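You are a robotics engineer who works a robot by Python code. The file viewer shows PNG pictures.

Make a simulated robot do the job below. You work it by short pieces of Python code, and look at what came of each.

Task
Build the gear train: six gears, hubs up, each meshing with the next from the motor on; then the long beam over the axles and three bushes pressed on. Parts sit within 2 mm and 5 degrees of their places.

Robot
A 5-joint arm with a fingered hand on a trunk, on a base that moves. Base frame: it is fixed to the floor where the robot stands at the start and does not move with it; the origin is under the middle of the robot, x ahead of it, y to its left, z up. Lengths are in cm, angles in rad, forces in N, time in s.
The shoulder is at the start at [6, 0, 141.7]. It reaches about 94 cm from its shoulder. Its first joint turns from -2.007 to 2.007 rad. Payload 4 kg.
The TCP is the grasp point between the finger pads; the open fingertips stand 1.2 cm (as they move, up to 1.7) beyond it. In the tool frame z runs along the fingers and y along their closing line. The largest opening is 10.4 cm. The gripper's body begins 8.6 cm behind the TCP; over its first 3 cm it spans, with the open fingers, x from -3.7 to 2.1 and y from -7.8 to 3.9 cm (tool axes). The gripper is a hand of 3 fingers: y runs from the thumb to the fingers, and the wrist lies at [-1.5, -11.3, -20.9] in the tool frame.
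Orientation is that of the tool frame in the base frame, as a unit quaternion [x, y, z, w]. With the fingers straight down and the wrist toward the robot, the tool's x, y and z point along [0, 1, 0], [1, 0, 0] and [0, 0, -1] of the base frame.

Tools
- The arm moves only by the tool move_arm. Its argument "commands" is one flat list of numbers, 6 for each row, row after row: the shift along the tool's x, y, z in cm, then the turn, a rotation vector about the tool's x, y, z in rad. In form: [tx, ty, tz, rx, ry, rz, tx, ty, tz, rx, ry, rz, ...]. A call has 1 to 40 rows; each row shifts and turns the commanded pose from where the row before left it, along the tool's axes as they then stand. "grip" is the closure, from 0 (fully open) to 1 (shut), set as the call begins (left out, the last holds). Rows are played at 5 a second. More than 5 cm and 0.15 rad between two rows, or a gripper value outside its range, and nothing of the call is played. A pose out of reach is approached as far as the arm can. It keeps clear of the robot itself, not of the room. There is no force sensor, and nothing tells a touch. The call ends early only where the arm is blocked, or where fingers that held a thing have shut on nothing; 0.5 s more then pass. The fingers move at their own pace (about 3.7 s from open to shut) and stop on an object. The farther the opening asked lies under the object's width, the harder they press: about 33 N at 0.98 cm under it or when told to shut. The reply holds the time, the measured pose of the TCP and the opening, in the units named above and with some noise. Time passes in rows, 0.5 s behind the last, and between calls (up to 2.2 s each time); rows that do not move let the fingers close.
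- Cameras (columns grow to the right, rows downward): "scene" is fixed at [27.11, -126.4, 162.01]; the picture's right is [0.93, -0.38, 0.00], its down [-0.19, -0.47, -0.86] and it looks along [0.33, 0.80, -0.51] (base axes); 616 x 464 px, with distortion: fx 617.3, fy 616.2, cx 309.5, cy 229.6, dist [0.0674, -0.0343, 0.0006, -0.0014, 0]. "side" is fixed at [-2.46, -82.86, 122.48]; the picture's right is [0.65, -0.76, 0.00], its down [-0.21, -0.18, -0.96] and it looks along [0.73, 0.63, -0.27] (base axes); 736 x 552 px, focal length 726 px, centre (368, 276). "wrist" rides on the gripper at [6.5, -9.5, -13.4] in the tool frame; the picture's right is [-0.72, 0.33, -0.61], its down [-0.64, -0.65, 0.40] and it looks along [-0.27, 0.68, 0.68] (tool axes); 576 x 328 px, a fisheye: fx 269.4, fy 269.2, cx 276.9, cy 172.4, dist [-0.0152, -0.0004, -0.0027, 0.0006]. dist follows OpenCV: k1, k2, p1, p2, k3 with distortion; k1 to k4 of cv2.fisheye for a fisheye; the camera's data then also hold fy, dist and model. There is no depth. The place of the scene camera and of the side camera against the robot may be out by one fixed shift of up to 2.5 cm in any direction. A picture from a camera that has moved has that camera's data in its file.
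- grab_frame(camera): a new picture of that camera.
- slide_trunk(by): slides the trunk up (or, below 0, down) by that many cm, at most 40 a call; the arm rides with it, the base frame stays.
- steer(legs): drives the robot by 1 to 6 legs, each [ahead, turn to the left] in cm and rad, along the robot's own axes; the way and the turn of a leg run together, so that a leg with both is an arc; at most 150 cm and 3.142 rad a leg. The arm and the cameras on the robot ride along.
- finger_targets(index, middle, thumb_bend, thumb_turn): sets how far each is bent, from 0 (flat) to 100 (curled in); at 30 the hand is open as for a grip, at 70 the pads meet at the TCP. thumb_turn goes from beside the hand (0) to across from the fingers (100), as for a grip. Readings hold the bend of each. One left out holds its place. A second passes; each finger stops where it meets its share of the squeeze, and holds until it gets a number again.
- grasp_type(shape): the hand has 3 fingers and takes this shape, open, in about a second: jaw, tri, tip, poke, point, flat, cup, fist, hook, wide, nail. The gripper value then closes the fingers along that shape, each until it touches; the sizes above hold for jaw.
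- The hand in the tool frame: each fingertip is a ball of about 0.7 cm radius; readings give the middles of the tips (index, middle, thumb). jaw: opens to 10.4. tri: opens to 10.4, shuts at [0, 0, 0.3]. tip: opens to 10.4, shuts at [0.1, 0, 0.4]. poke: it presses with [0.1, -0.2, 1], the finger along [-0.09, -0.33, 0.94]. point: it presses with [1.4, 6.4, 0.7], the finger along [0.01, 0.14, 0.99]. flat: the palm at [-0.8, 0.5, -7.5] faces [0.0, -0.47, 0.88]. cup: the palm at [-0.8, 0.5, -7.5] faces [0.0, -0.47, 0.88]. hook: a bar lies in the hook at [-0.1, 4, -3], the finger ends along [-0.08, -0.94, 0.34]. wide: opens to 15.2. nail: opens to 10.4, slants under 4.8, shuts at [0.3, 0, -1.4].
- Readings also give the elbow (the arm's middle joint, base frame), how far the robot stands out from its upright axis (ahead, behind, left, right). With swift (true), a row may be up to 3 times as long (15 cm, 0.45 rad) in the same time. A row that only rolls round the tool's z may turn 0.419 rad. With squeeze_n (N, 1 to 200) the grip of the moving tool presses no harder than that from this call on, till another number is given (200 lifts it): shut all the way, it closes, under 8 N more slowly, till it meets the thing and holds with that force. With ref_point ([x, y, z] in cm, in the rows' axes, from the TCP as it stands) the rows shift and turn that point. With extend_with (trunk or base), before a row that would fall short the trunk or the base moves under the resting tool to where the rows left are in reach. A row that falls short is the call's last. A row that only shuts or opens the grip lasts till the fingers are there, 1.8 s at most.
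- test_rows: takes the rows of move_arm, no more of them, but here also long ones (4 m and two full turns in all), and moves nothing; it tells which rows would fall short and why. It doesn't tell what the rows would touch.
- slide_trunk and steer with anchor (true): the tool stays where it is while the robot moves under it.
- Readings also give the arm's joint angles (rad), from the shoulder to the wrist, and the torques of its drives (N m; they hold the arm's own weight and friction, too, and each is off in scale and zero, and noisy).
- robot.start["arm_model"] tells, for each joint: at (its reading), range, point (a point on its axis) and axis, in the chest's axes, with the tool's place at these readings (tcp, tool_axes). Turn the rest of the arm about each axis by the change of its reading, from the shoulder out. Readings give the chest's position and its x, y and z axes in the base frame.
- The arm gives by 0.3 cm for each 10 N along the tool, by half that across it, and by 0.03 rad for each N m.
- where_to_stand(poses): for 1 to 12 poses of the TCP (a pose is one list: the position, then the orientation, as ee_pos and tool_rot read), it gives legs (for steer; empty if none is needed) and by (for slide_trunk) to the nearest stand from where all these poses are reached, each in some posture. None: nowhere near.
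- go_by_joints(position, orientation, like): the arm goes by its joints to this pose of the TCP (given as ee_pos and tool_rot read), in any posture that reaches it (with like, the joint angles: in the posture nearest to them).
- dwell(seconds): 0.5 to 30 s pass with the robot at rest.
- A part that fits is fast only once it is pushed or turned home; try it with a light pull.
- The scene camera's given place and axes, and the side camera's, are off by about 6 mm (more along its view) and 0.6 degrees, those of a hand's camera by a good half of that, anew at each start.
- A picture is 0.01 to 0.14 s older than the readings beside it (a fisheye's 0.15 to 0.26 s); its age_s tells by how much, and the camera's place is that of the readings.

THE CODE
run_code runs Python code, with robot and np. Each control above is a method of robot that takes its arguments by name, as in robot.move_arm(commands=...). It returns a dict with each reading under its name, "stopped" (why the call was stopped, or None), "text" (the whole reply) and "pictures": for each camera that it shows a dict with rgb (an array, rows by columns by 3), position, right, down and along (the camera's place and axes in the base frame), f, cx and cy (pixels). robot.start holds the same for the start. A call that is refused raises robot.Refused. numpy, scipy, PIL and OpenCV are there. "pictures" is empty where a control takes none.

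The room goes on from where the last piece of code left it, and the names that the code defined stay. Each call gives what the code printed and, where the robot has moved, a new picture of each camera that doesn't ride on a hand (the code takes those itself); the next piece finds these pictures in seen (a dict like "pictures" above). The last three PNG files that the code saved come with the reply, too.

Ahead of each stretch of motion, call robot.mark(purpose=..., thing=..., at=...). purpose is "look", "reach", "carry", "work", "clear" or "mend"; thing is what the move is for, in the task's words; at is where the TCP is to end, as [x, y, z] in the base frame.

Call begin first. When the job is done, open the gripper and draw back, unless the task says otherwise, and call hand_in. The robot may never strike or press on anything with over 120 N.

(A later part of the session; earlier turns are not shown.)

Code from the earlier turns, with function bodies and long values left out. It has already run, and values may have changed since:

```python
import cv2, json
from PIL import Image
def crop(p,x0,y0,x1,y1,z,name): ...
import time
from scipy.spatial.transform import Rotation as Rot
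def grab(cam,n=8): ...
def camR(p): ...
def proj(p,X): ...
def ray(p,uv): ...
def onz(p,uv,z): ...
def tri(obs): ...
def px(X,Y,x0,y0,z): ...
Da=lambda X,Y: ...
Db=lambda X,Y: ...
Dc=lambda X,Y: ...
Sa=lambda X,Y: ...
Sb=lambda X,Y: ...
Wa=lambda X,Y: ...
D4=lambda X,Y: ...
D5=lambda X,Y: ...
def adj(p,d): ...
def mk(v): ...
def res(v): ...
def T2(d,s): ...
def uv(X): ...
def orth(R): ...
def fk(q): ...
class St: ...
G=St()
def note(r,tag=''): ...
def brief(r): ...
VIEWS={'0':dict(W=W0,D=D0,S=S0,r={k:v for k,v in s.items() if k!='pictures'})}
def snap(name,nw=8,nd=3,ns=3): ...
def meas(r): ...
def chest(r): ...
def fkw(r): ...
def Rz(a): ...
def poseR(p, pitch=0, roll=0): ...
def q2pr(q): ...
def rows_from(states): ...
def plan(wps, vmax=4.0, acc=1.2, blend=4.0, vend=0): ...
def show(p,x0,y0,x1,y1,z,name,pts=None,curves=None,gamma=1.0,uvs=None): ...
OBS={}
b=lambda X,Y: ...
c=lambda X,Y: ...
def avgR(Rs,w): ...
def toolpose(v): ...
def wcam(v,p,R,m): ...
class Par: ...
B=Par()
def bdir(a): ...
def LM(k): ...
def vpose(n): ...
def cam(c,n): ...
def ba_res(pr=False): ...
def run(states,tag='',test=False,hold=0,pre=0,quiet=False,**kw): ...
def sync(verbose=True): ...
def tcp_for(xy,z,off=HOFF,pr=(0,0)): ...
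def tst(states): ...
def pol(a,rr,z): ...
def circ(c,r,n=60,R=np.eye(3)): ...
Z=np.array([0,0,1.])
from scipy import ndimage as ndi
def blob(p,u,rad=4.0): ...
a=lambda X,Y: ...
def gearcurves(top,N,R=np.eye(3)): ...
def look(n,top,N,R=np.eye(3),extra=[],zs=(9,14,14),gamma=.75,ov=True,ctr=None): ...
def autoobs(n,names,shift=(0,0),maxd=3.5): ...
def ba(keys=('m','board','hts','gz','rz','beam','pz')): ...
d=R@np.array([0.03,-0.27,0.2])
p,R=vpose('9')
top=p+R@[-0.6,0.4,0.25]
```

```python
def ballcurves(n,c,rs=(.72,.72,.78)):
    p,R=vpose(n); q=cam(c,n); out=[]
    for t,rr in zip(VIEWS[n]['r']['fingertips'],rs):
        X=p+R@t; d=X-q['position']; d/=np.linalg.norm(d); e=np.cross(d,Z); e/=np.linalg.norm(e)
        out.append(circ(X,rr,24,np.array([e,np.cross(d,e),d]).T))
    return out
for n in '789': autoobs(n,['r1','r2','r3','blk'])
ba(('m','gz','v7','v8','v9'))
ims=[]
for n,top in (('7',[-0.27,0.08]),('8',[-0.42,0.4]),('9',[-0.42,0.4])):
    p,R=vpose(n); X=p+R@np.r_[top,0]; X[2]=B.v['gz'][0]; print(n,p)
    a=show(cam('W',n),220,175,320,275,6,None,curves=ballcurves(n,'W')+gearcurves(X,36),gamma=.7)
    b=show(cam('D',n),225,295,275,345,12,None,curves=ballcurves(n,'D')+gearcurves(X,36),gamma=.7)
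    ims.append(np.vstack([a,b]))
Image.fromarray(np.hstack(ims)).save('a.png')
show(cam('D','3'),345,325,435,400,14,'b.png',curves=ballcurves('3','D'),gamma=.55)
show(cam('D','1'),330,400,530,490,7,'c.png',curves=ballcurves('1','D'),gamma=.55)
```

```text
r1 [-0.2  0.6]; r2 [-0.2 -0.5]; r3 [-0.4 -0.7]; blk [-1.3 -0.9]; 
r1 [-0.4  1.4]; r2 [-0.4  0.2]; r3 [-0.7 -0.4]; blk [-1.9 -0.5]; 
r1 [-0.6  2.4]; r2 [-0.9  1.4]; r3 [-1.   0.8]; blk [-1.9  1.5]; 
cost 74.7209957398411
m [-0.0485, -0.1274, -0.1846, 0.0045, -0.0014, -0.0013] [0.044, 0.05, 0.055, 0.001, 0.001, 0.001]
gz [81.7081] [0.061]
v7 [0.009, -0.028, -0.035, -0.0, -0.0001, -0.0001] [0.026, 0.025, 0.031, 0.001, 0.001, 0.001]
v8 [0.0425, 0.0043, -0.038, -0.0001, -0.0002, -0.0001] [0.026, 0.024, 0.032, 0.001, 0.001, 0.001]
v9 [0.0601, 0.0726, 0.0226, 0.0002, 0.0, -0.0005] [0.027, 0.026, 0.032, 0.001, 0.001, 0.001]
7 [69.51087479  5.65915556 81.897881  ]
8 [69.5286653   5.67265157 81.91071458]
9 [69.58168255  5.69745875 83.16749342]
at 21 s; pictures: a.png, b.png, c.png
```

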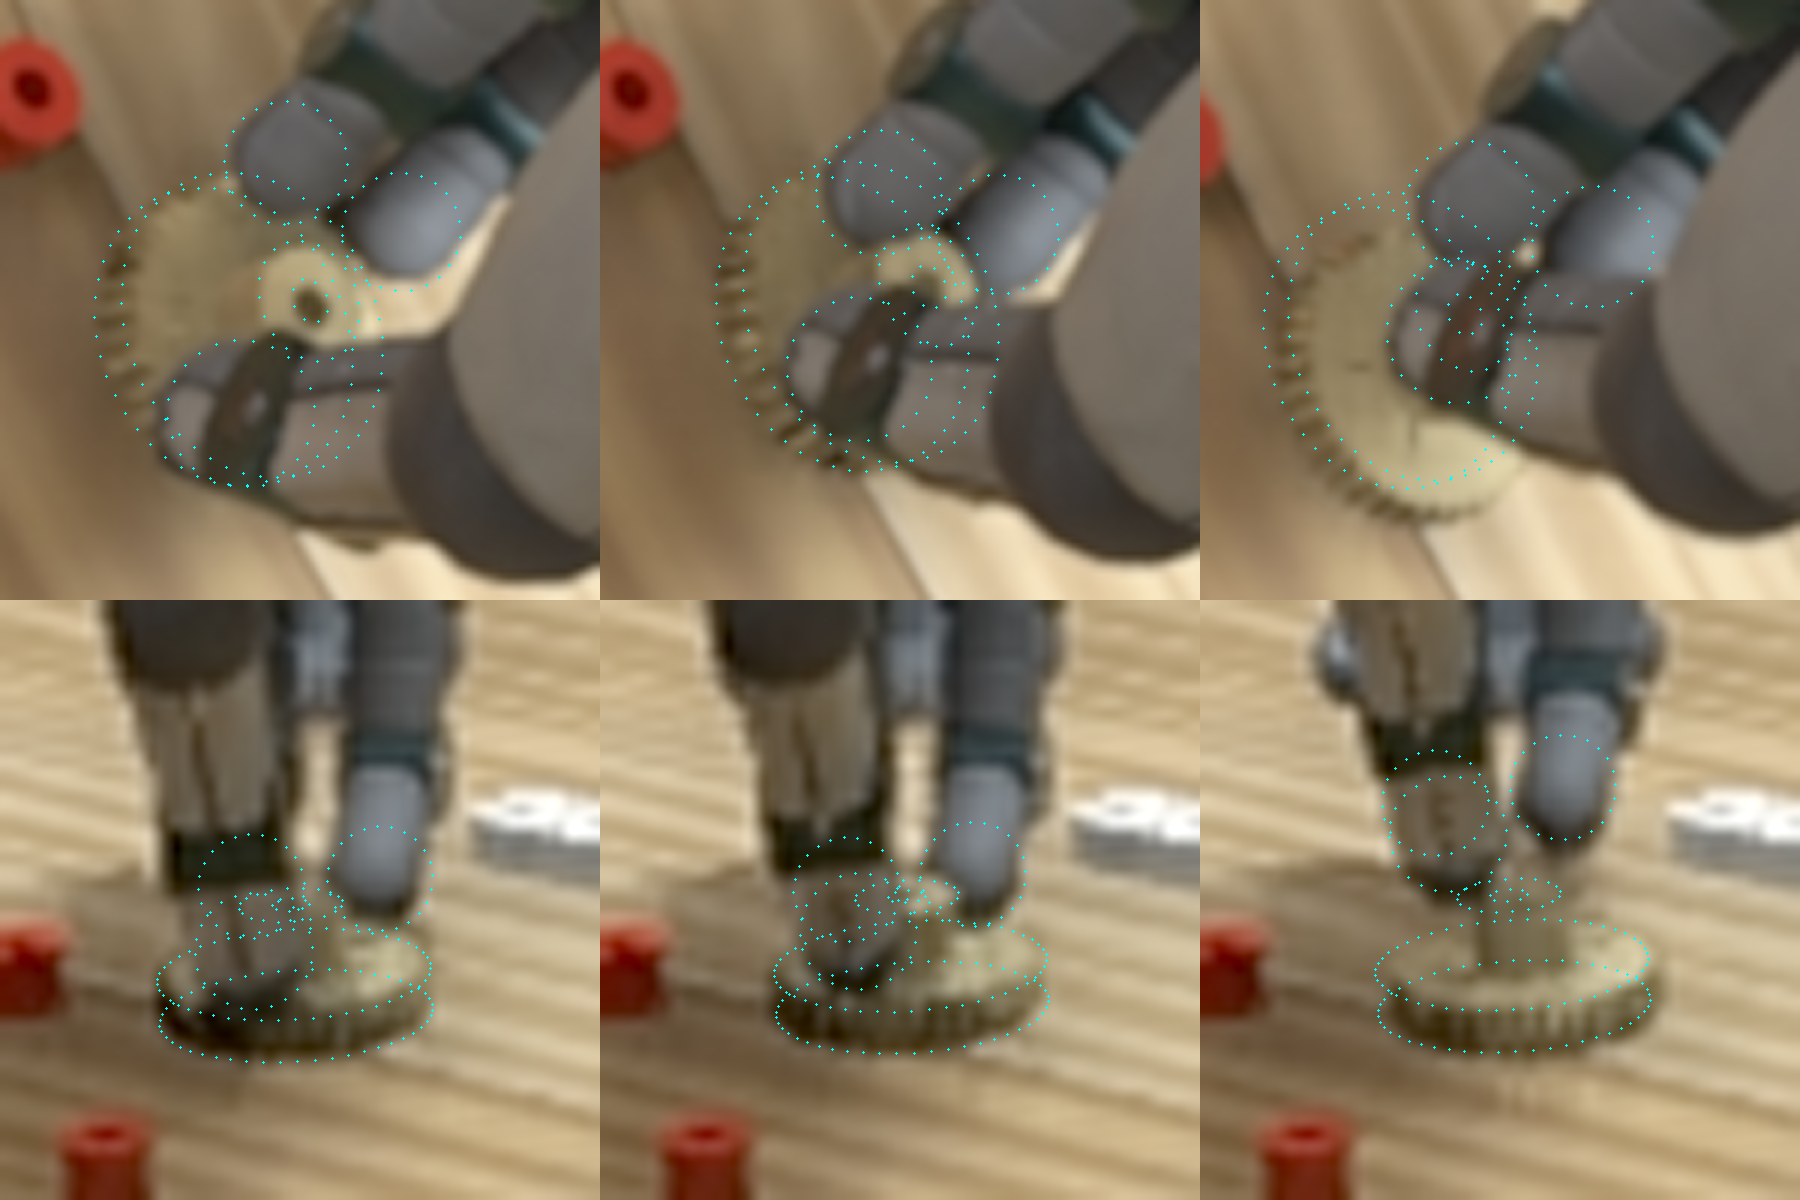

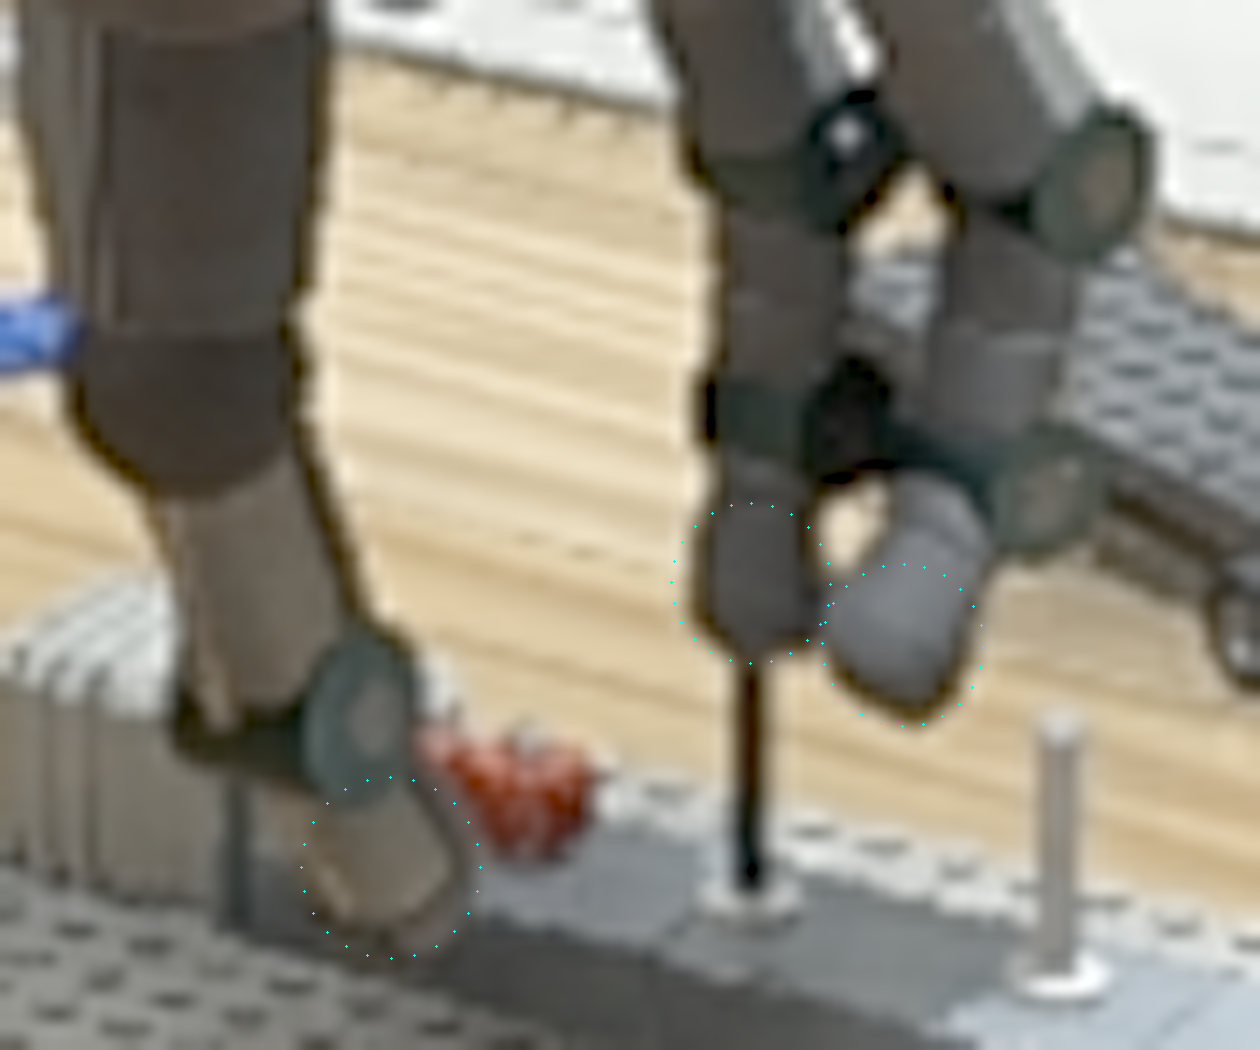

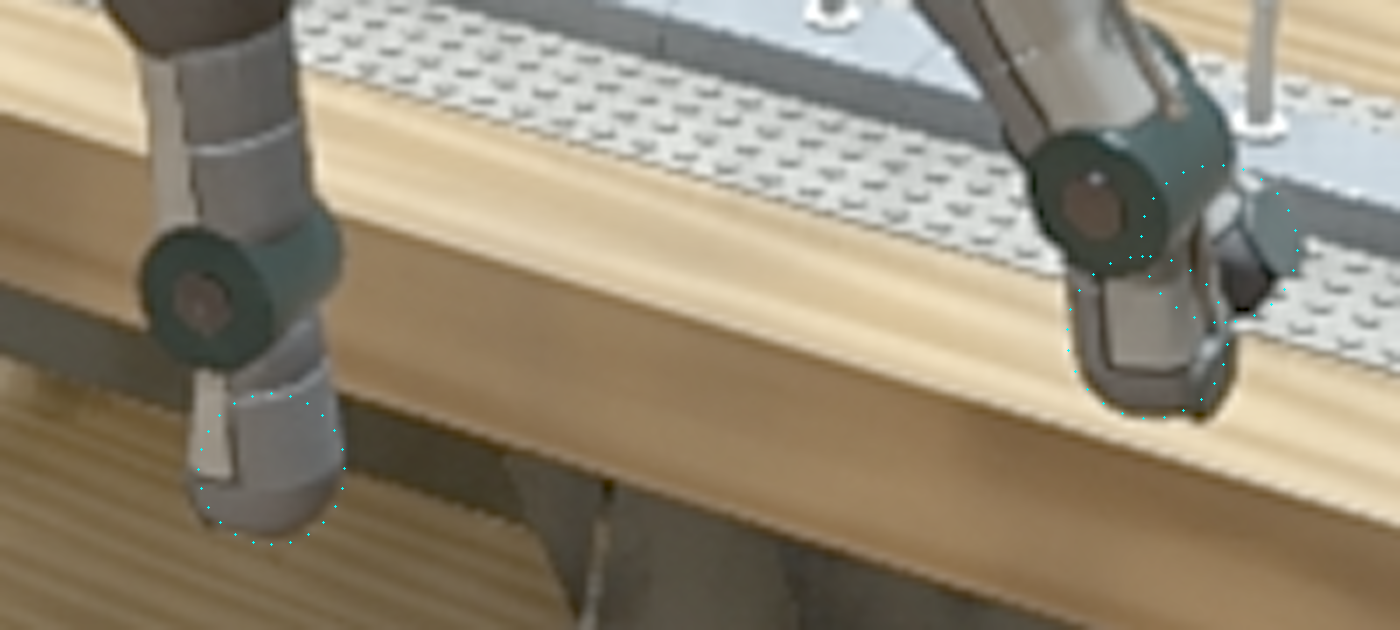

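```python
robot.mark(purpose='mend',thing='tan gear (first gear)',at=[69.9,5.6,81.0])
r=run([np.r_[G.p+[0.15,0,h],0,0] for h in (0.4,0.8)],'tan_up',grip=0.6,quiet=True)
r=note(robot.grasp_type(shape='nail'),'nail'); brief(r)
r=run([np.r_[G.p,0,0]],'nail_narrow',grip=0.74,squeeze_n=200,hold=6)
v=snap('10')
n='10'; p,R=vpose(n)
show(cam('W',n),190,150,350,310,7,'W.png',curves=ballcurves(n,'W'),gamma=.7)
show(cam('D',n),205,255,295,345,12,'D.png',curves=ballcurves(n,'D'),gamma=.7)
show(cam('S',n),235,185,305,255,14,'S.png',curves=ballcurves(n,'S'),gamma=.7)
```

```text
cmd [69.65  5.69 84.08] meas-cmd [ 0.11 -0.01 -0.07] [0.0027 0.0009 0.0017] fk-cmd [-0.03 -0.01 -0.23] [0.0044 0.0012 0.0031]
  EXTRA ["joints allow a turn about the tool's z of: [0.0, 0.0]"]
t 23.0 stopped None pos [69.78, 5.69, 84.01] rot [0.437, 0.899, -0.001, -0.001] gap 9.41 
  tips [[-0.01, 5.4, 0.38], [-0.96, -0.31, -4.55], [-0.03, -5.88, 0.24]] bend [32.0, 92.0, 35.0, 98.0] 
  q [-1.524, 1.035, 0.0, 1.899, 0.0, -0.436, 0.002] tq [-0.21, -25.89, 2.38, -3.87, -0.01, -0.45, -0.08] chest [24.77, -23.86, 124.66] base [25.02, -24.13, -0.859]
t 25.9 stopped None pos [69.78, 5.69, 84.01] rot [0.437, 0.899, -0.001, -0.001] gap 2.71 
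  tips [[0.22, 2.15, -1.37], [-0.87, -0.32, -4.67], [0.2, -2.22, -1.48]] bend [71.0, 93.0, 50.0, 100.0] 
  q [-1.524, 1.035, 0.0, 1.899, 0.0, -0.436, 0.002] tq [-0.2, -26.06, 2.6, -3.9, -0.02, -0.5, -0.09] chest [24.77, -23.86, 124.66] base [25.02, -24.13, -0.859]
  cmd [69.65  5.69 84.08] meas-cmd [ 0.13 -0.   -0.07] [0.0027 0.0009 0.0017] fk-cmd [ 0.05  0.07 -0.19] [0.0025 0.0012 0.0031]
  EXTRA ["joints allow a turn about the tool's z of: [0.0, 0.0]"]
at 26 s; pictures: scene, side, W.png, D.png, S.png
```

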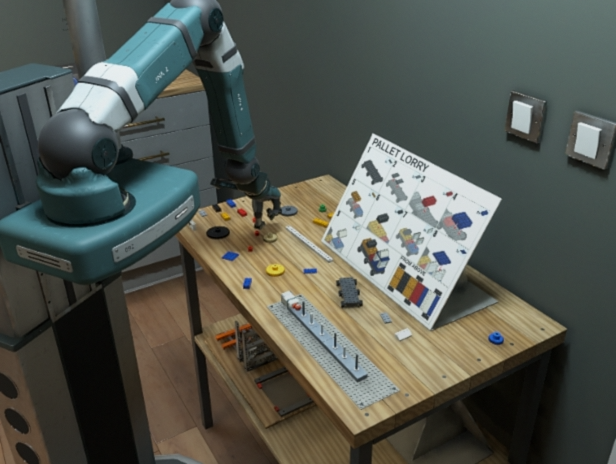

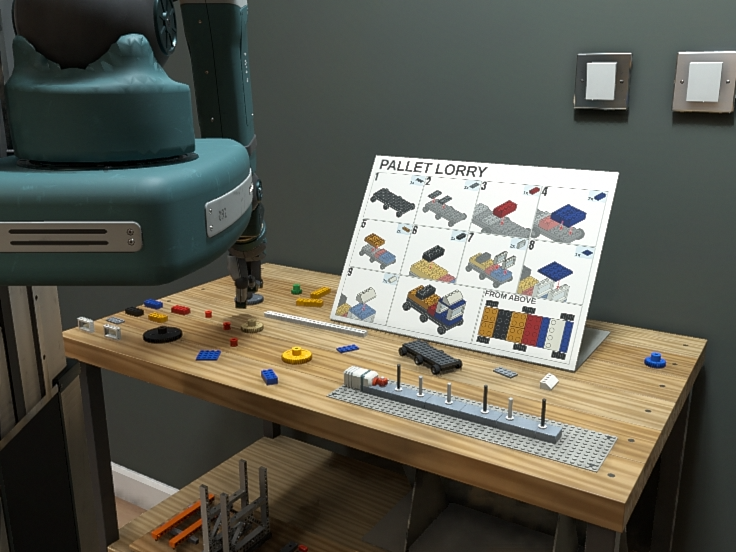

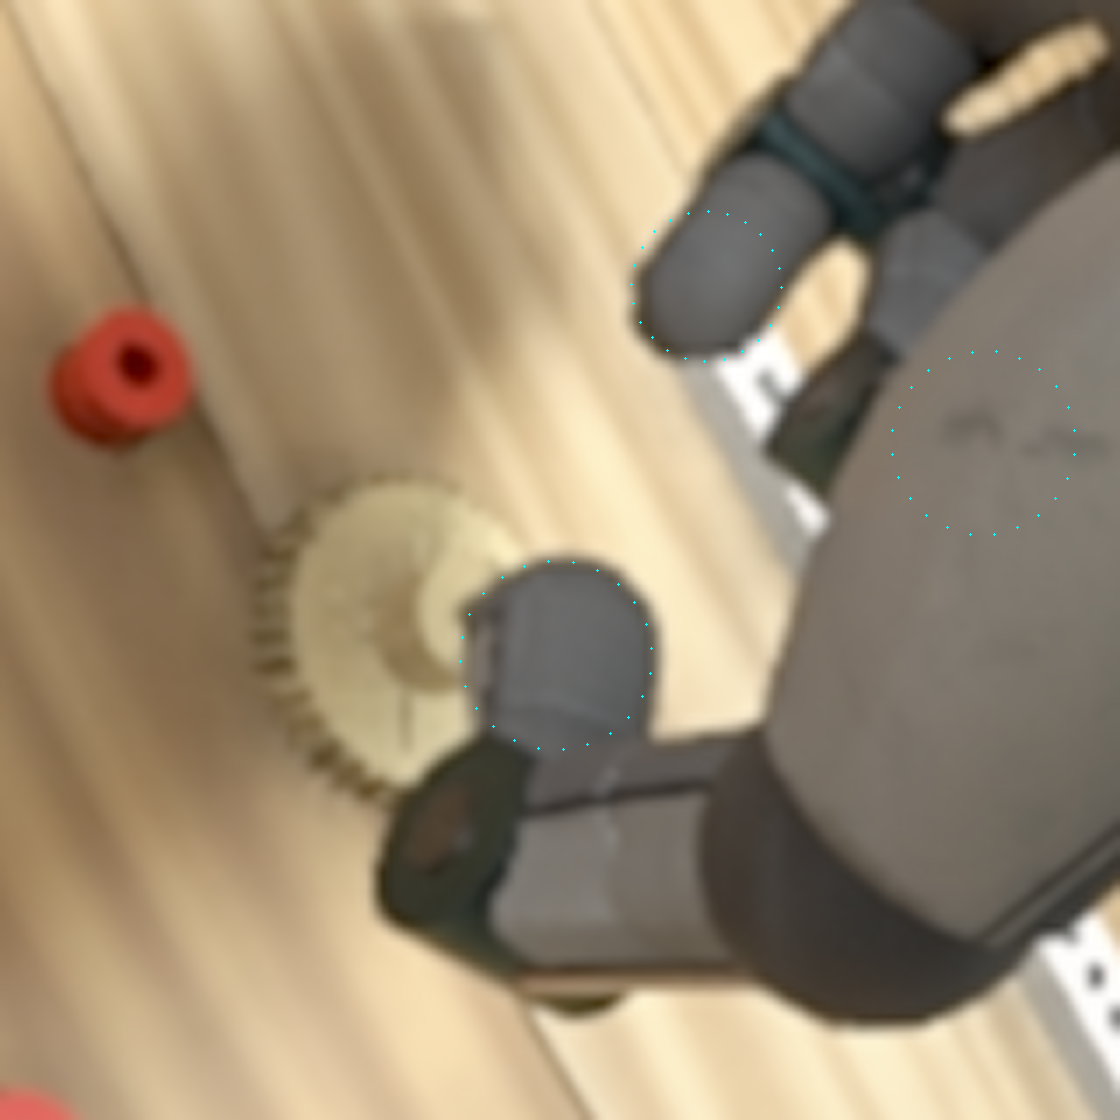

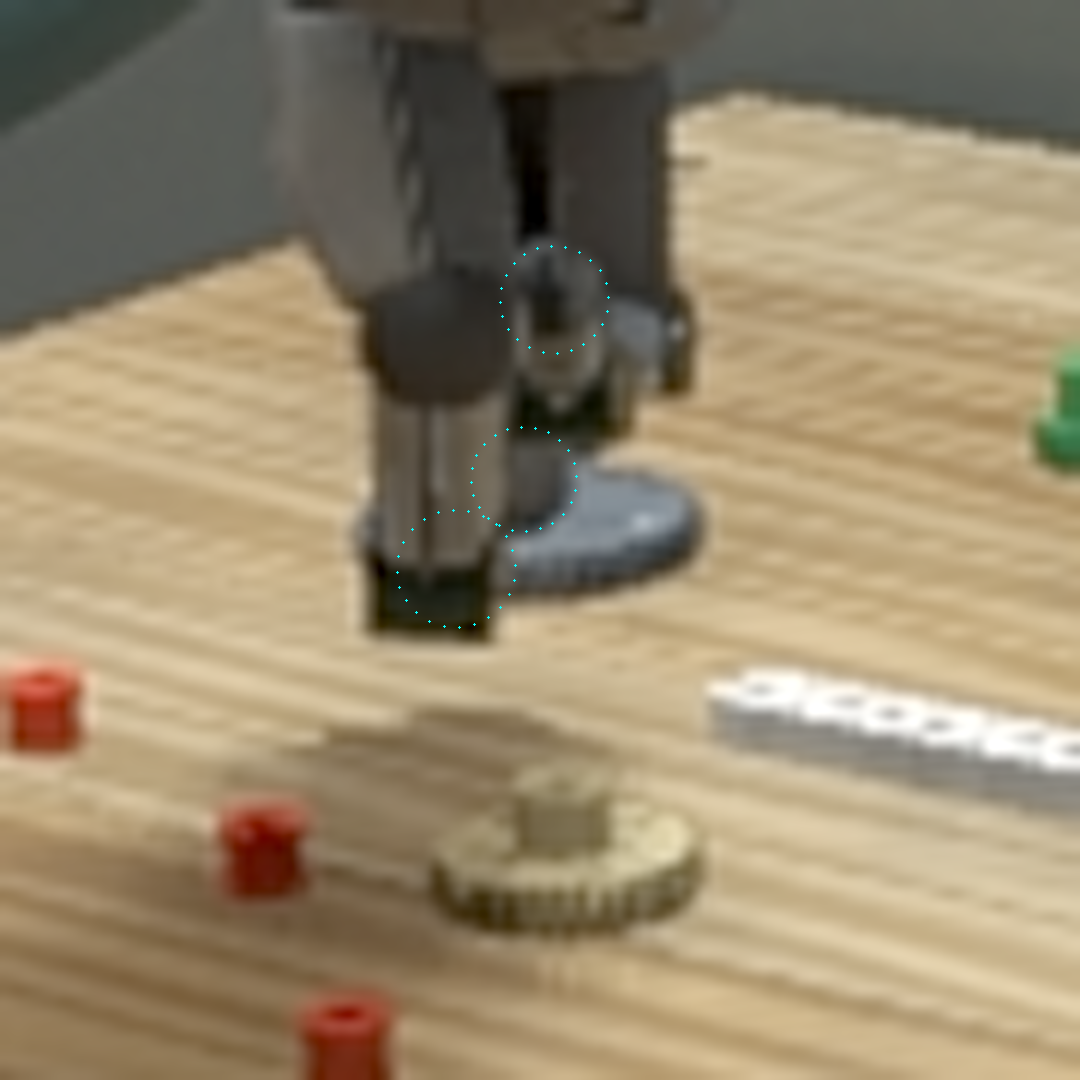

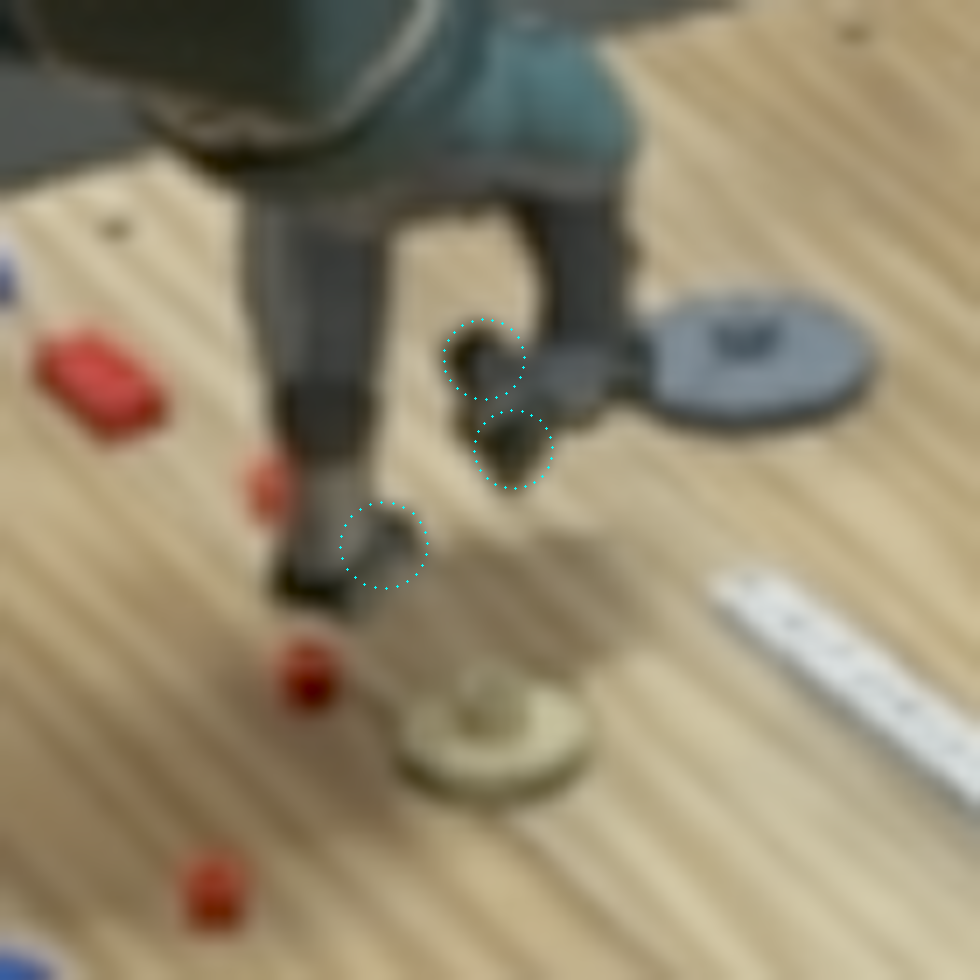

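```python
import scipy.sparse as sp, scipy.linalg as sla
def sig(x): return 0.5*(1+np.tanh(x))
def gear_layers(o,d,g,soft):
    # o,d in the part's frame (origin: top of hub, z up). returns dict of coverage maps
    def at(z):
        t=(z-o[2])/d[...,2]; x=o[0]+t*d[...,0]; y=o[1]+t*d[...,1]; return x,y
    def seg(z0,z1):
        x0,y0=at(z0); x1,y1=at(z1); dx,dy=x1-x0,y1-y0
        t=np.clip(-(x0*dx+y0*dy)/(dx*dx+dy*dy+1e-9),0,1); return np.hypot(x0+t*dx,y0+t*dy)
    r0=np.hypot(*at(0)); HT=sig((g['rh']-r0)/soft); hole=sig((0.255-r0)/soft); HS=np.maximum(sig((g['rh']-seg(0,-g['hh']))/soft),HT)
    out=dict(hole=hole,htop=HT-hole,hside=HS-HT); cov=HS
    N=g['N']
    if N:
        rp=N*.05; rt=rp+g['add']; rr=rp-g['ded']; acc=np.zeros_like(r0); tip=acc.copy(); gap=acc.copy()
        for i,z in enumerate(np.linspace(-g['hh'],-g['hh']-g['hd'],g.get('nz',13))):
            x,y=at(z); rho=np.hypot(x,y); ph=(np.arctan2(y,x)*N-g['ph'])/(2*np.pi); a=abs(ph-np.round(ph))*0.31416
            hw=0.068-0.33*(rho-rp)
            ins=np.maximum(sig((rr-rho)/soft),sig((rt-rho)/soft)*sig((hw-a)/soft)); new=np.clip(ins-acc,0,1); acc=acc+new
            if i==0: out['top']=new*(1-HS)
            else:
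                f=np.clip((rho-rr)/(rt-rr),0,1)**2; tip+=new*f; gap+=new*(1-f)
        out['tip']=tip*(1-HS); out['gap']=gap*(1-HS); cov=HS+acc*(1-HS)
    out['bg']=1-cov
    return out
def capmask(q,uvg,caps,grow=0.0):
    d=ray(q,uvg.reshape(-1,2)); o=q['position']; m=np.zeros(len(d),bool)
    for a,b,rr in caps:
        for t in np.linspace(0,1,max(2,int(np.linalg.norm(np.subtract(b,a))/0.25)+1)):
            c=np.asarray(a)*(1-t)+np.asarray(b)*t-o; m|=(c@c-(d@c)**2)<(rr+grow)**2
    return m.reshape(uvg.shape[:2])
class Patch:
    def __init__(s,q,pts,ss=2,blur=0.8,knot=10,pad=5,caps=(),poly=(),ref=None,lin=1.0,reg=0.05):
        u=proj(q,pts); H,Wd=q['f32'].shape[:2]
        s.x0,s.y0=[max(int(a),0) for a in u.min(0)-pad]; s.x1,s.y1=min(int(u[:,0].max()+pad+1),Wd),min(int(u[:,1].max()+pad+1),H)
        s.q,s.ss,s.blur,s.lin,s.reg=q,ss,blur,lin,reg; s.I=255*(q['f32'][s.y0:s.y1,s.x0:s.x1].astype(float)/255)**lin; h,w=s.I.shape[:2]; s.h,s.w=h,w
        yy,xx=np.mgrid[0:h*ss,0:w*ss]; g=np.stack([s.x0+(xx+.5)/ss-.5,s.y0+(yy+.5)/ss-.5],-1)
        s.d=ray(q,g.reshape(-1,2)).reshape(h*ss,w*ss,3); s.o=q['position']; s.cmpx=np.linalg.norm(np.mean(pts,0)-s.o)/q['f']
        yy,xx=np.mgrid[0:h,0:w]; s.ok=~capmask(q,np.stack([xx+s.x0,yy+s.y0],-1).astype(float),caps,1.2*s.cmpx)
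        for pl in poly:
            m=np.zeros((h,w),np.uint8); cv2.fillPoly(m,[np.round(np.array(pl)-[s.x0,s.y0]).astype(np.int32)],1); s.ok&=m==0
        nx,ny=int(np.ceil(w/knot))+1,int(np.ceil(h/knot))+1
        hat=lambda n,k:sp.csr_matrix(np.clip(1-abs(np.arange(n)[:,None]/knot-np.arange(k)),0,1))
        s.Bm=sp.kron(hat(h,ny),hat(w,nx)).tocsr(); Dm=lambda n:sp.csr_matrix(np.diff(np.eye(n),axis=0))
        Dd=sp.vstack([sp.kron(Dm(ny),sp.eye(nx)),sp.kron(sp.eye(ny),Dm(nx))]); s.DD=(Dd.T@Dd); s.wt=s.ok.astype(float).ravel()
        s.ref=None if ref is None else 255*(ref[s.y0:s.y1,s.x0:s.x1].astype(float)/255)**lin
    def fit(s,fn,p,R,g):
        Ls=fn(R.T@(s.o-p),s.d@R,g,s.cmpx/s.ss*0.6); s.L={}
        for k,a in Ls.items(): s.L[k]=cv2.resize(cv2.GaussianBlur(a,(0,0),s.blur*s.ss),(s.w,s.h),interpolation=cv2.INTER_AREA)
        A=sp.hstack([s.Bm.multiply(np.where(a>1e-5,a,0).reshape(-1,1)) for a in s.L.values()]).tocsr(); A.eliminate_zeros()
        Y=s.I.reshape(-1,3); off=0 if s.ref is None else (s.ref*s.L['bg'][...,None]).reshape(-1,3)*s.refk
        Aw=A.multiply(s.wt[:,None]).tocsr()
        Rg=sp.block_diag([s.DD*s.reg*(1 if k=='bg' else 20)+1e-6*sp.eye(s.DD.shape[0]) for k in s.L])
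        c=sp.linalg.splu((Aw.T@A+Rg).tocsc()).solve(Aw.T@(Y-off)); s.M=A@c+off; s.E=Y-s.M
        return np.r_[(s.E*np.sqrt(s.wt)[:,None]).ravel(),np.sqrt(max((c*(Rg@c)).sum(),0))]
    refk=0.7
    def reweight(s,band=3.5):
        near=ndi.distance_transform_edt(s.L['bg']>0.5)<=band; e=np.sqrt((s.E**2).mean(1)); m=(s.ok&near).ravel()
        s.sc=max(np.sqrt(np.mean(np.minimum(e[m],np.percentile(e[m],90))**2)),2.0); s.wt=m/(1+(e/(2.5*s.sc))**2)
    def pic(s,H=420,gamma=.7):
        f=lambda a:cv2.resize(255*(np.clip(a,0,255)/255)**(gamma/s.lin),(int(H*s.w/s.h),H),interpolation=cv2.INTER_CUBIC)
        M=s.M.reshape(s.I.shape).copy(); M[s.wt.reshape(s.h,s.w)==0]*=[1,.3,1]
        return np.clip(np.hstack([f(s.I),f(M),f((128+3*s.E*(s.wt>0)[:,None]).reshape(s.I.shape))]),0,255).astype(np.uint8)
import scipy.sparse.linalg
def stack(ims,name):
    w=max(i.shape[1] for i in ims); Image.fromarray(np.vstack([np.pad(i,((0,0),(0,w-i.shape[1]),(0,0))) for i in ims])).save(name)
def handcaps(n):
    p,R=vpose(n); r=VIEWS[n]['r']; i,m,t=np.array(r['fingertips']); T=lambda x:p+R@x
    if r['shape']=='nail':
        ch=[[i,i+[0.1,1.4,-1.2],[0.8,4,-5.5]],[m,m+[0,2,1],[-1,3.5,-5]],[t,t+[0,-2.0,-0.1],[0,-4.3,-4.5],[0,-4.5,-9]]]
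    else:
        ch=[[i,i+[0.1,1.1,-1.5],[0.9,3.8,-4]],[m,m+[0,1.1,-1.5],[-1.2,4,-4]],[t,t+[0,-1.3,-1.5],[0,-3.9,-4.2],[0,-4.5,-9]]]
    caps=[]
    for c,rs in zip(ch,[(0.7,0.95,1),(0.7,0.95,1),(0.8,1.05,1.6)]):
        caps+=[(T(np.array(c[j])),T(np.array(c[j+1])),rs[j]) for j in range(len(c)-1)]
    return caps
GD=dict(rh=0.7,hh=1.0,hd=0.6,add=0.07,ded=0.125,ph=0.0)
def fitgear(n,top,N,free='xy',cams='WDS',tilt=(0,0),extra=(),poly={},g0={},shape=(),ph=None,ref=None,zsig=0.1,tsig=0.05,pic='fit.png',caps=None):
    g=dict(GD,N=N,**g0); top=np.array(top,float); Rf=lambda t:Rot.from_rotvec([t[0],t[1],0]).as_matrix()
    pts=np.vstack(gearcurves(top,N,Rf(tilt))) if N else np.vstack([circ(top,g['rh']),circ(top-Z*g['hh'],g['rh'])])
    caps=(handcaps(n) if caps is None else list(caps))+list(extra)
    PS={c:Patch(cam(c,n),pts,ss=dict(W=2,D=3,S=3)[c],blur=dict(W=0.85,D=0.3,S=0.65)[c],knot=dict(W=12,D=7,S=6)[c],caps=caps,poly=poly.get(c,()),ref=None if ref is None or c=='W' else VIEWS[ref][c]['f32']) for c in cams}
    F=Par(); F.add('xy',top[:2],[1,1]); F.add('z',top[2:],[zsig]); F.add('t',tilt,[tsig]*2); F.add('ph',[ph or 0.])
    for k in shape: F.add(k,[g[k]],[.1])
    def cur(): return np.r_[F.v['xy'],F.v['z']],Rf(F.v['t']),dict(g,ph=F.v['ph'][0],**{k:F.v[k][0] for k in shape})
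    for P_ in PS.values(): P_.fit(gear_layers,*cur()); P_.reweight(5)
    fn=lambda:np.concatenate([P_.fit(gear_layers,*cur())/P_.sc/4 for P_ in PS.values()])
    keys=['xy']+[k for k in 'zt' if k in free]+(['ph'] if N else [])+list(shape)
    for it in range(3):
        if N and ph is None and it<2:
            cs=[]
            for a in np.arange(8)*np.pi/4: F.v['ph']=np.array([a]); cs.append((fn()**2).sum())
            F.v['ph']=np.array([np.argmin(cs)*np.pi/4])
        gn(F,fn,keys,dict(ph=0.05,t=0.002),4)
        for P_ in PS.values(): P_.reweight()
    p,R,g=cur()
    print('fit',{k:(F.v[k].round(3).tolist(),F.sd[k].round(3).tolist()) for k in keys},{c:round(P_.sc,1) for c,P_ in PS.items()})
    if pic: stack([P_.pic(H=dict(W=440,D=340,S=300)[c]) for c,P_ in PS.items()],pic)
    return p,R,g
def gn(F,fn,keys,steps,iters=5):
    idx=np.cumsum([0]+[len(F.v[k]) for k in keys]); h=np.concatenate([np.full(len(F.v[k]),steps.get(k,0.005)) for k in keys])
    def f(x):
        for i,k in enumerate(keys): F.v[k]=x[idx[i]:idx[i+1]].copy()
        return np.concatenate([fn()]+[(F.v[k]-F.prior[k][0])/F.prior[k][1] for k in keys if k in F.prior])
    x=np.concatenate([F.v[k] for k in keys]).astype(float); r0=f(x)
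    for it in range(iters):
        J=np.stack([(f(x+np.eye(len(x))[i]*h[i])-r0)/h[i] for i in range(len(x))],1); Hh=J.T@J+1e-6*np.eye(len(x)); dx=-np.linalg.solve(Hh,J.T@r0)
        best=(r0@r0,x,r0)
        for a in (1,2,4):
            r1=f(x+a*dx)
            if r1@r1<best[0]: best=(r1@r1,x+a*dx,r1)
            else: break
        if best[1] is x:
            r1=f(x+0.3*dx)
            if r1@r1<best[0]: best=(r1@r1,x+0.3*dx,r1)
            else: break
        done=np.all(abs(best[1]-x)<h*0.5); x,r0=best[1:]
        if done: break
    f(x); sd=np.sqrt(np.diag(np.linalg.inv(Hh))); F.sd={k:sd[idx[i]:idx[i+1]] for i,k in enumerate(keys)}
t0=time.time()
fitgear('5',LM('blk'),60,cams='W',shape=('rh','hh','hd','add','ded'),pic='a.png',caps=[])
fitgear('3',LM('yel'),44,cams='WDS',free='xyz',shape=('rh','hh','hd','add','ded'),pic='b.png',caps=[]); print(LM('yel'),LM('blk'))
print(time.time()-t0)
autoobs('10',['r1','r2','r3','blk']); ba(('v10',))
g0=onz(cam('W','10'),px(478,607,190,150,7),81.71)[0]; print(g0)
tp,_,_=fitgear('10',g0,36)
```

```text
fit {'xy': ([58.458, 13.427], [0.002, 0.006]), 'ph': ([1.281], [0.057]), 'rh': ([0.705], [0.007]), 'hh': ([0.969], [0.009]), 'hd': ([0.591], [0.011]), 'add': ([0.058], [0.004]), 'ded': ([0.118], [0.006])} {'W': np.float64(4.0)}
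fit {'xy': ([66.101, -9.557], [0.012, 0.011]), 'z': ([81.732], [0.01]), 'ph': ([4.262], [0.16]), 'rh': ([0.712], [0.008]), 'hh': ([0.905], [0.007]), 'hd': ([0.753], [0.011]), 'add': ([0.108], [0.015]), 'ded': ([0.092], [0.01])} {'W': np.float64(6.6), 'D': np.float64(8.9), 'S': np.float64(4.6)}
[66.13264143 -9.52376439 81.70806037] [58.47638297 13.40652669 81.70806037]
6.6056067943573
r1 [0.4 0.4]; r2 [0.3 0.1]; r3 [0.2 0. ]; blk [-0.   0.1]; 
cost 74.98359619037282
v10 [-0.0021, 0.014, -0.0173, 0.0, -0.0, -0.0001] [0.024, 0.023, 0.032, 0.001, 0.001, 0.001]
[70.14739275  5.20852833 81.71      ]
fit {'xy': ([70.109, 5.158], [0.007, 0.008]), 'ph': ([0.385], [0.177])} {'W': np.float64(5.6), 'D': np.float64(12.0), 'S': np.float64(8.6)}
at 26 s; pictures: a.png, b.png, fit.png
```

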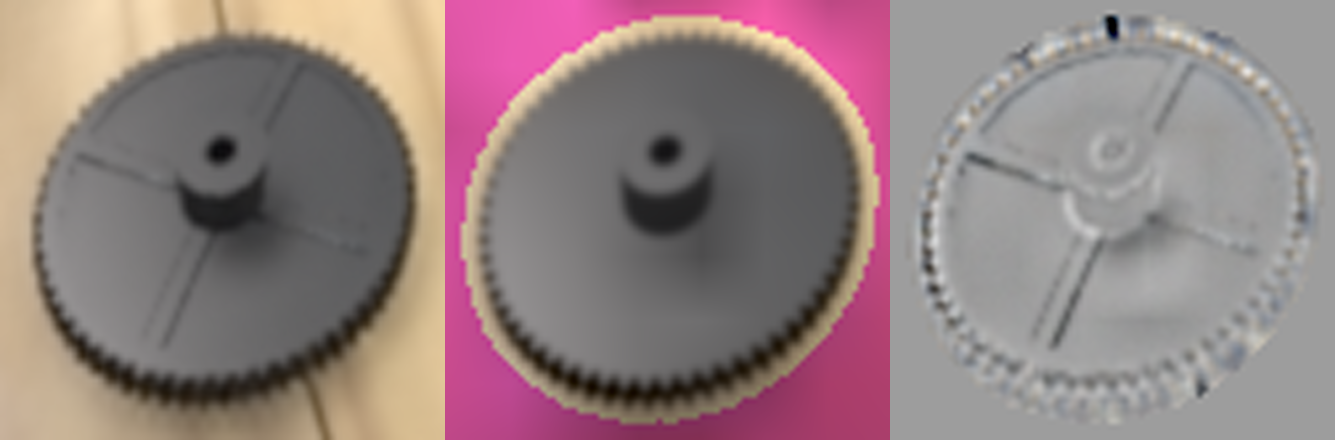

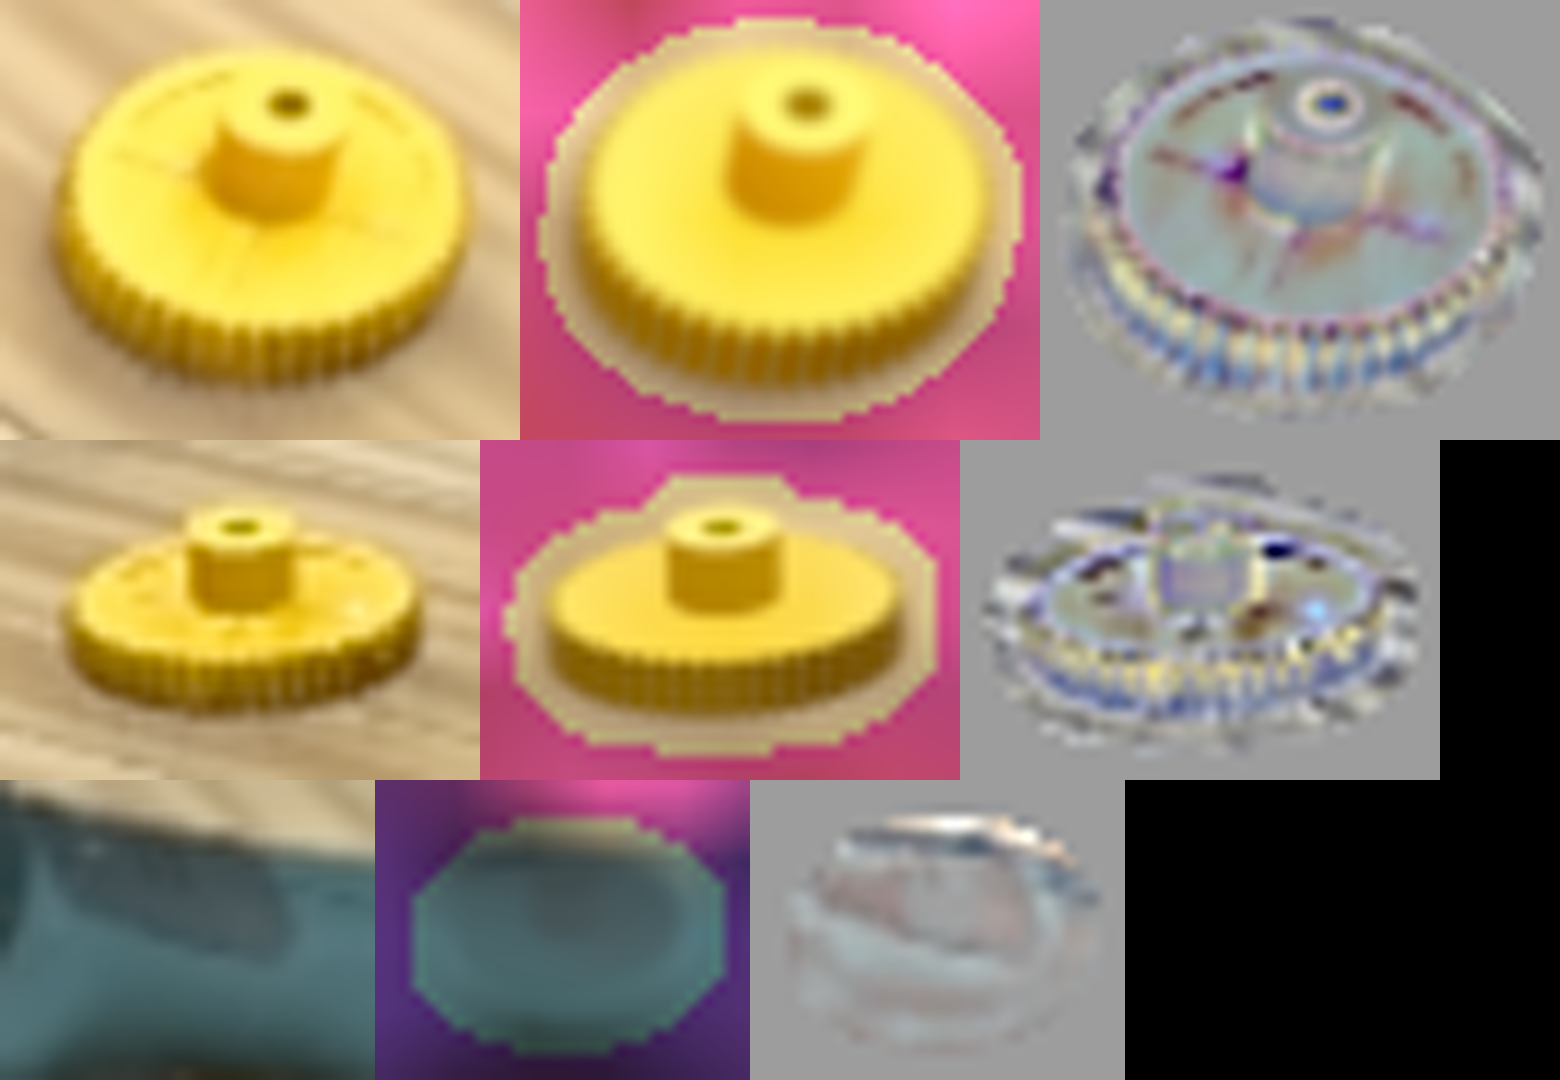

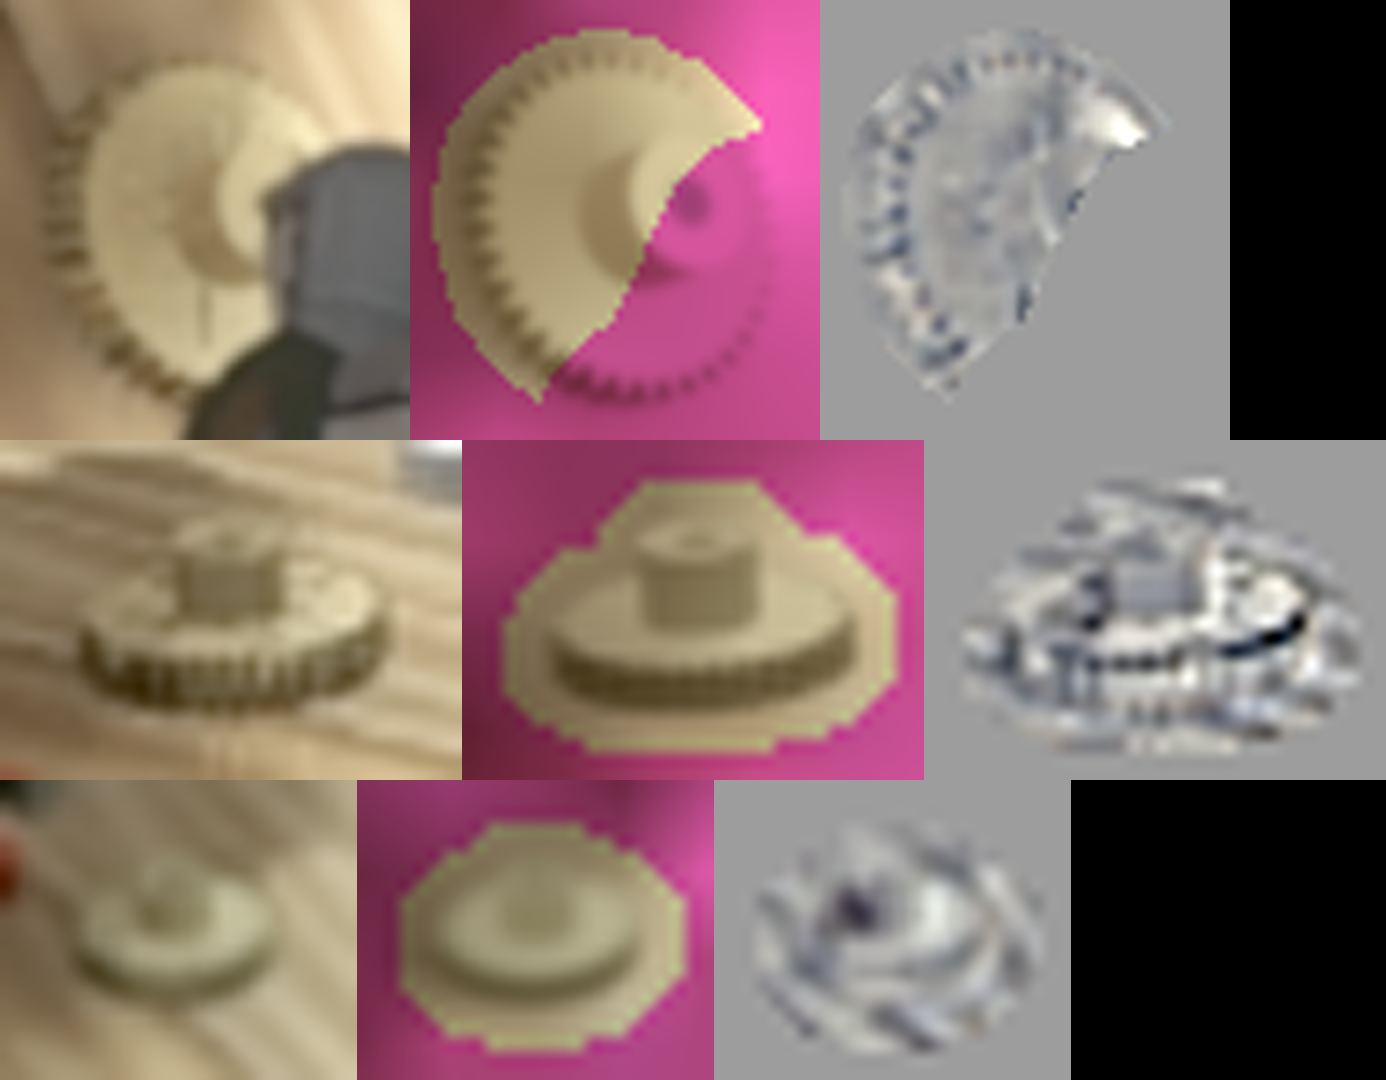

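```python
_init=Patch.__init__
def setlin(l,bl=None):
    def init(s,q,pts,**kw):
        kw['lin']=l
        if bl: kw['blur']=bl[{'fisheye':'W','radial':'S',None:'D'}[q.get('model')]]
        _init(s,q,pts,**kw)
    Patch.__init__=init
for l in (1.0,1.6,2.2):
    setlin(l); print('lin',l)
    fitgear('5',LM('blk'),60,cams='WD',free='xyz',shape=('rh','hh','hd','add','ded'),pic='a.png',caps=[],g0=dict(hh=.9,hd=.7))
    fitgear('3',LM('yel'),44,cams='WD',free='xyz',shape=('rh','hh','hd','add','ded'),pic='b.png',caps=[],g0=dict(hh=.9,hd=.7))
    fitgear('6',LM('r2'),0,cams='WD',free='xyz',shape=('rh','hh'),pic='c.png',caps=[],g0=dict(hh=1.,rh=.6))
    fitgear('0',LM('blu'),28,cams='D',free='xy',shape=('rh','hh','hd'),pic=None,caps=[],g0=dict(hh=.9,hd=.7))
```

```text
lin 1.0
fit {'xy': ([58.461, 13.4], [0.002, 0.004]), 'z': ([81.748], [0.005]), 'ph': ([1.259], [0.058]), 'rh': ([0.705], [0.006]), 'hh': ([0.962], [0.005]), 'hd': ([0.632], [0.006]), 'add': ([0.045], [0.004]), 'ded': ([0.126], [0.006])} {'W': np.float64(4.1), 'D': np.float64(5.3)}
fit {'xy': ([66.103, -9.559], [0.013, 0.012]), 'z': ([81.734], [0.01]), 'ph': ([4.145], [0.165]), 'rh': ([0.712], [0.008]), 'hh': ([0.904], [0.007]), 'hd': ([0.756], [0.011]), 'add': ([0.105], [0.015]), 'ded': ([0.092], [0.011])} {'W': np.float64(6.6), 'D': np.float64(8.9)}
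fit {'xy': ([67.621, 8.67], [0.016, 0.008]), 'z': ([81.057], [0.023]), 'rh': ([0.609], [0.007]), 'hh': ([0.976], [0.028])} {'W': np.float64(4.1), 'D': np.float64(7.8)}
fit {'xy': ([98.033, -50.462], [0.031, 0.014]), 'ph': ([4.255], [0.354]), 'rh': ([0.659], [0.018]), 'hh': ([0.928], [0.015]), 'hd': ([0.669], [0.017])} {'D': np.float64(10.6)}
lin 1.6
fit {'xy': ([58.461, 13.396], [0.002, 0.004]), 'z': ([81.764], [0.004]), 'ph': ([1.044], [0.054]), 'rh': ([0.708], [0.008]), 'hh': ([0.974], [0.006]), 'hd': ([0.667], [0.005]), 'add': ([0.066], [0.004]), 'ded': ([0.122], [0.006])} {'W': np.float64(3.3), 'D': np.float64(4.1)}
fit {'xy': ([66.111, -9.552], [0.012, 0.011]), 'z': ([81.728], [0.01]), 'ph': ([3.993], [0.195]), 'rh': ([0.714], [0.008]), 'hh': ([0.898], [0.006]), 'hd': ([0.793], [0.014]), 'add': ([0.068], [0.014]), 'ded': ([0.104], [0.011])} {'W': np.float64(7.3), 'D': np.float64(9.1)}
fit {'xy': ([67.613, 8.673], [0.017, 0.008]), 'z': ([81.067], [0.026]), 'rh': ([0.612], [0.006]), 'hh': ([0.997], [0.041])} {'W': np.float64(3.3), 'D': np.float64(6.3)}
fit {'xy': ([98.05, -50.461], [0.029, 0.014]), 'ph': ([2.244], [0.43]), 'rh': ([0.672], [0.018]), 'hh': ([0.922], [0.014]), 'hd': ([0.712], [0.017])} {'D': np.float64(10.4)}
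lin 2.2
fit {'xy': ([58.461, 13.383], [0.002, 0.004]), 'z': ([81.775], [0.005]), 'ph': ([0.938], [0.056]), 'rh': ([0.705], [0.011]), 'hh': ([0.961], [0.005]), 'hd': ([0.702], [0.008]), 'add': ([0.076], [0.004]), 'ded': ([0.117], [0.007])} {'W': np.float64(2.5), 'D': np.float64(3.5)}
fit {'xy': ([66.105, -9.559], [0.012, 0.011]), 'z': ([81.735], [0.01]), 'ph': ([3.737], [0.289]), 'rh': ([0.714], [0.007]), 'hh': ([0.903], [0.006]), 'hd': ([0.809], [0.022]), 'add': ([-0.014], [0.012]), 'ded': ([0.114], [0.012])} {'W': np.float64(7.9), 'D': np.float64(9.3)}
fit {'xy': ([67.603, 8.672], [0.02, 0.009]), 'z': ([81.08], [0.03]), 'rh': ([0.609], [0.006]), 'hh': ([1.015], [0.06])} {'W': np.float64(2.6), 'D': np.float64(5.0)}
fit {'xy': ([98.056, -50.461], [0.029, 0.015]), 'ph': ([2.193], [0.479]), 'rh': ([0.679], [0.018]), 'hh': ([0.919], [0.015]), 'hd': ([0.725], [0.019])} {'D': np.float64(10.0)}
at 26 s; pictures: a.png, b.png, c.png
```

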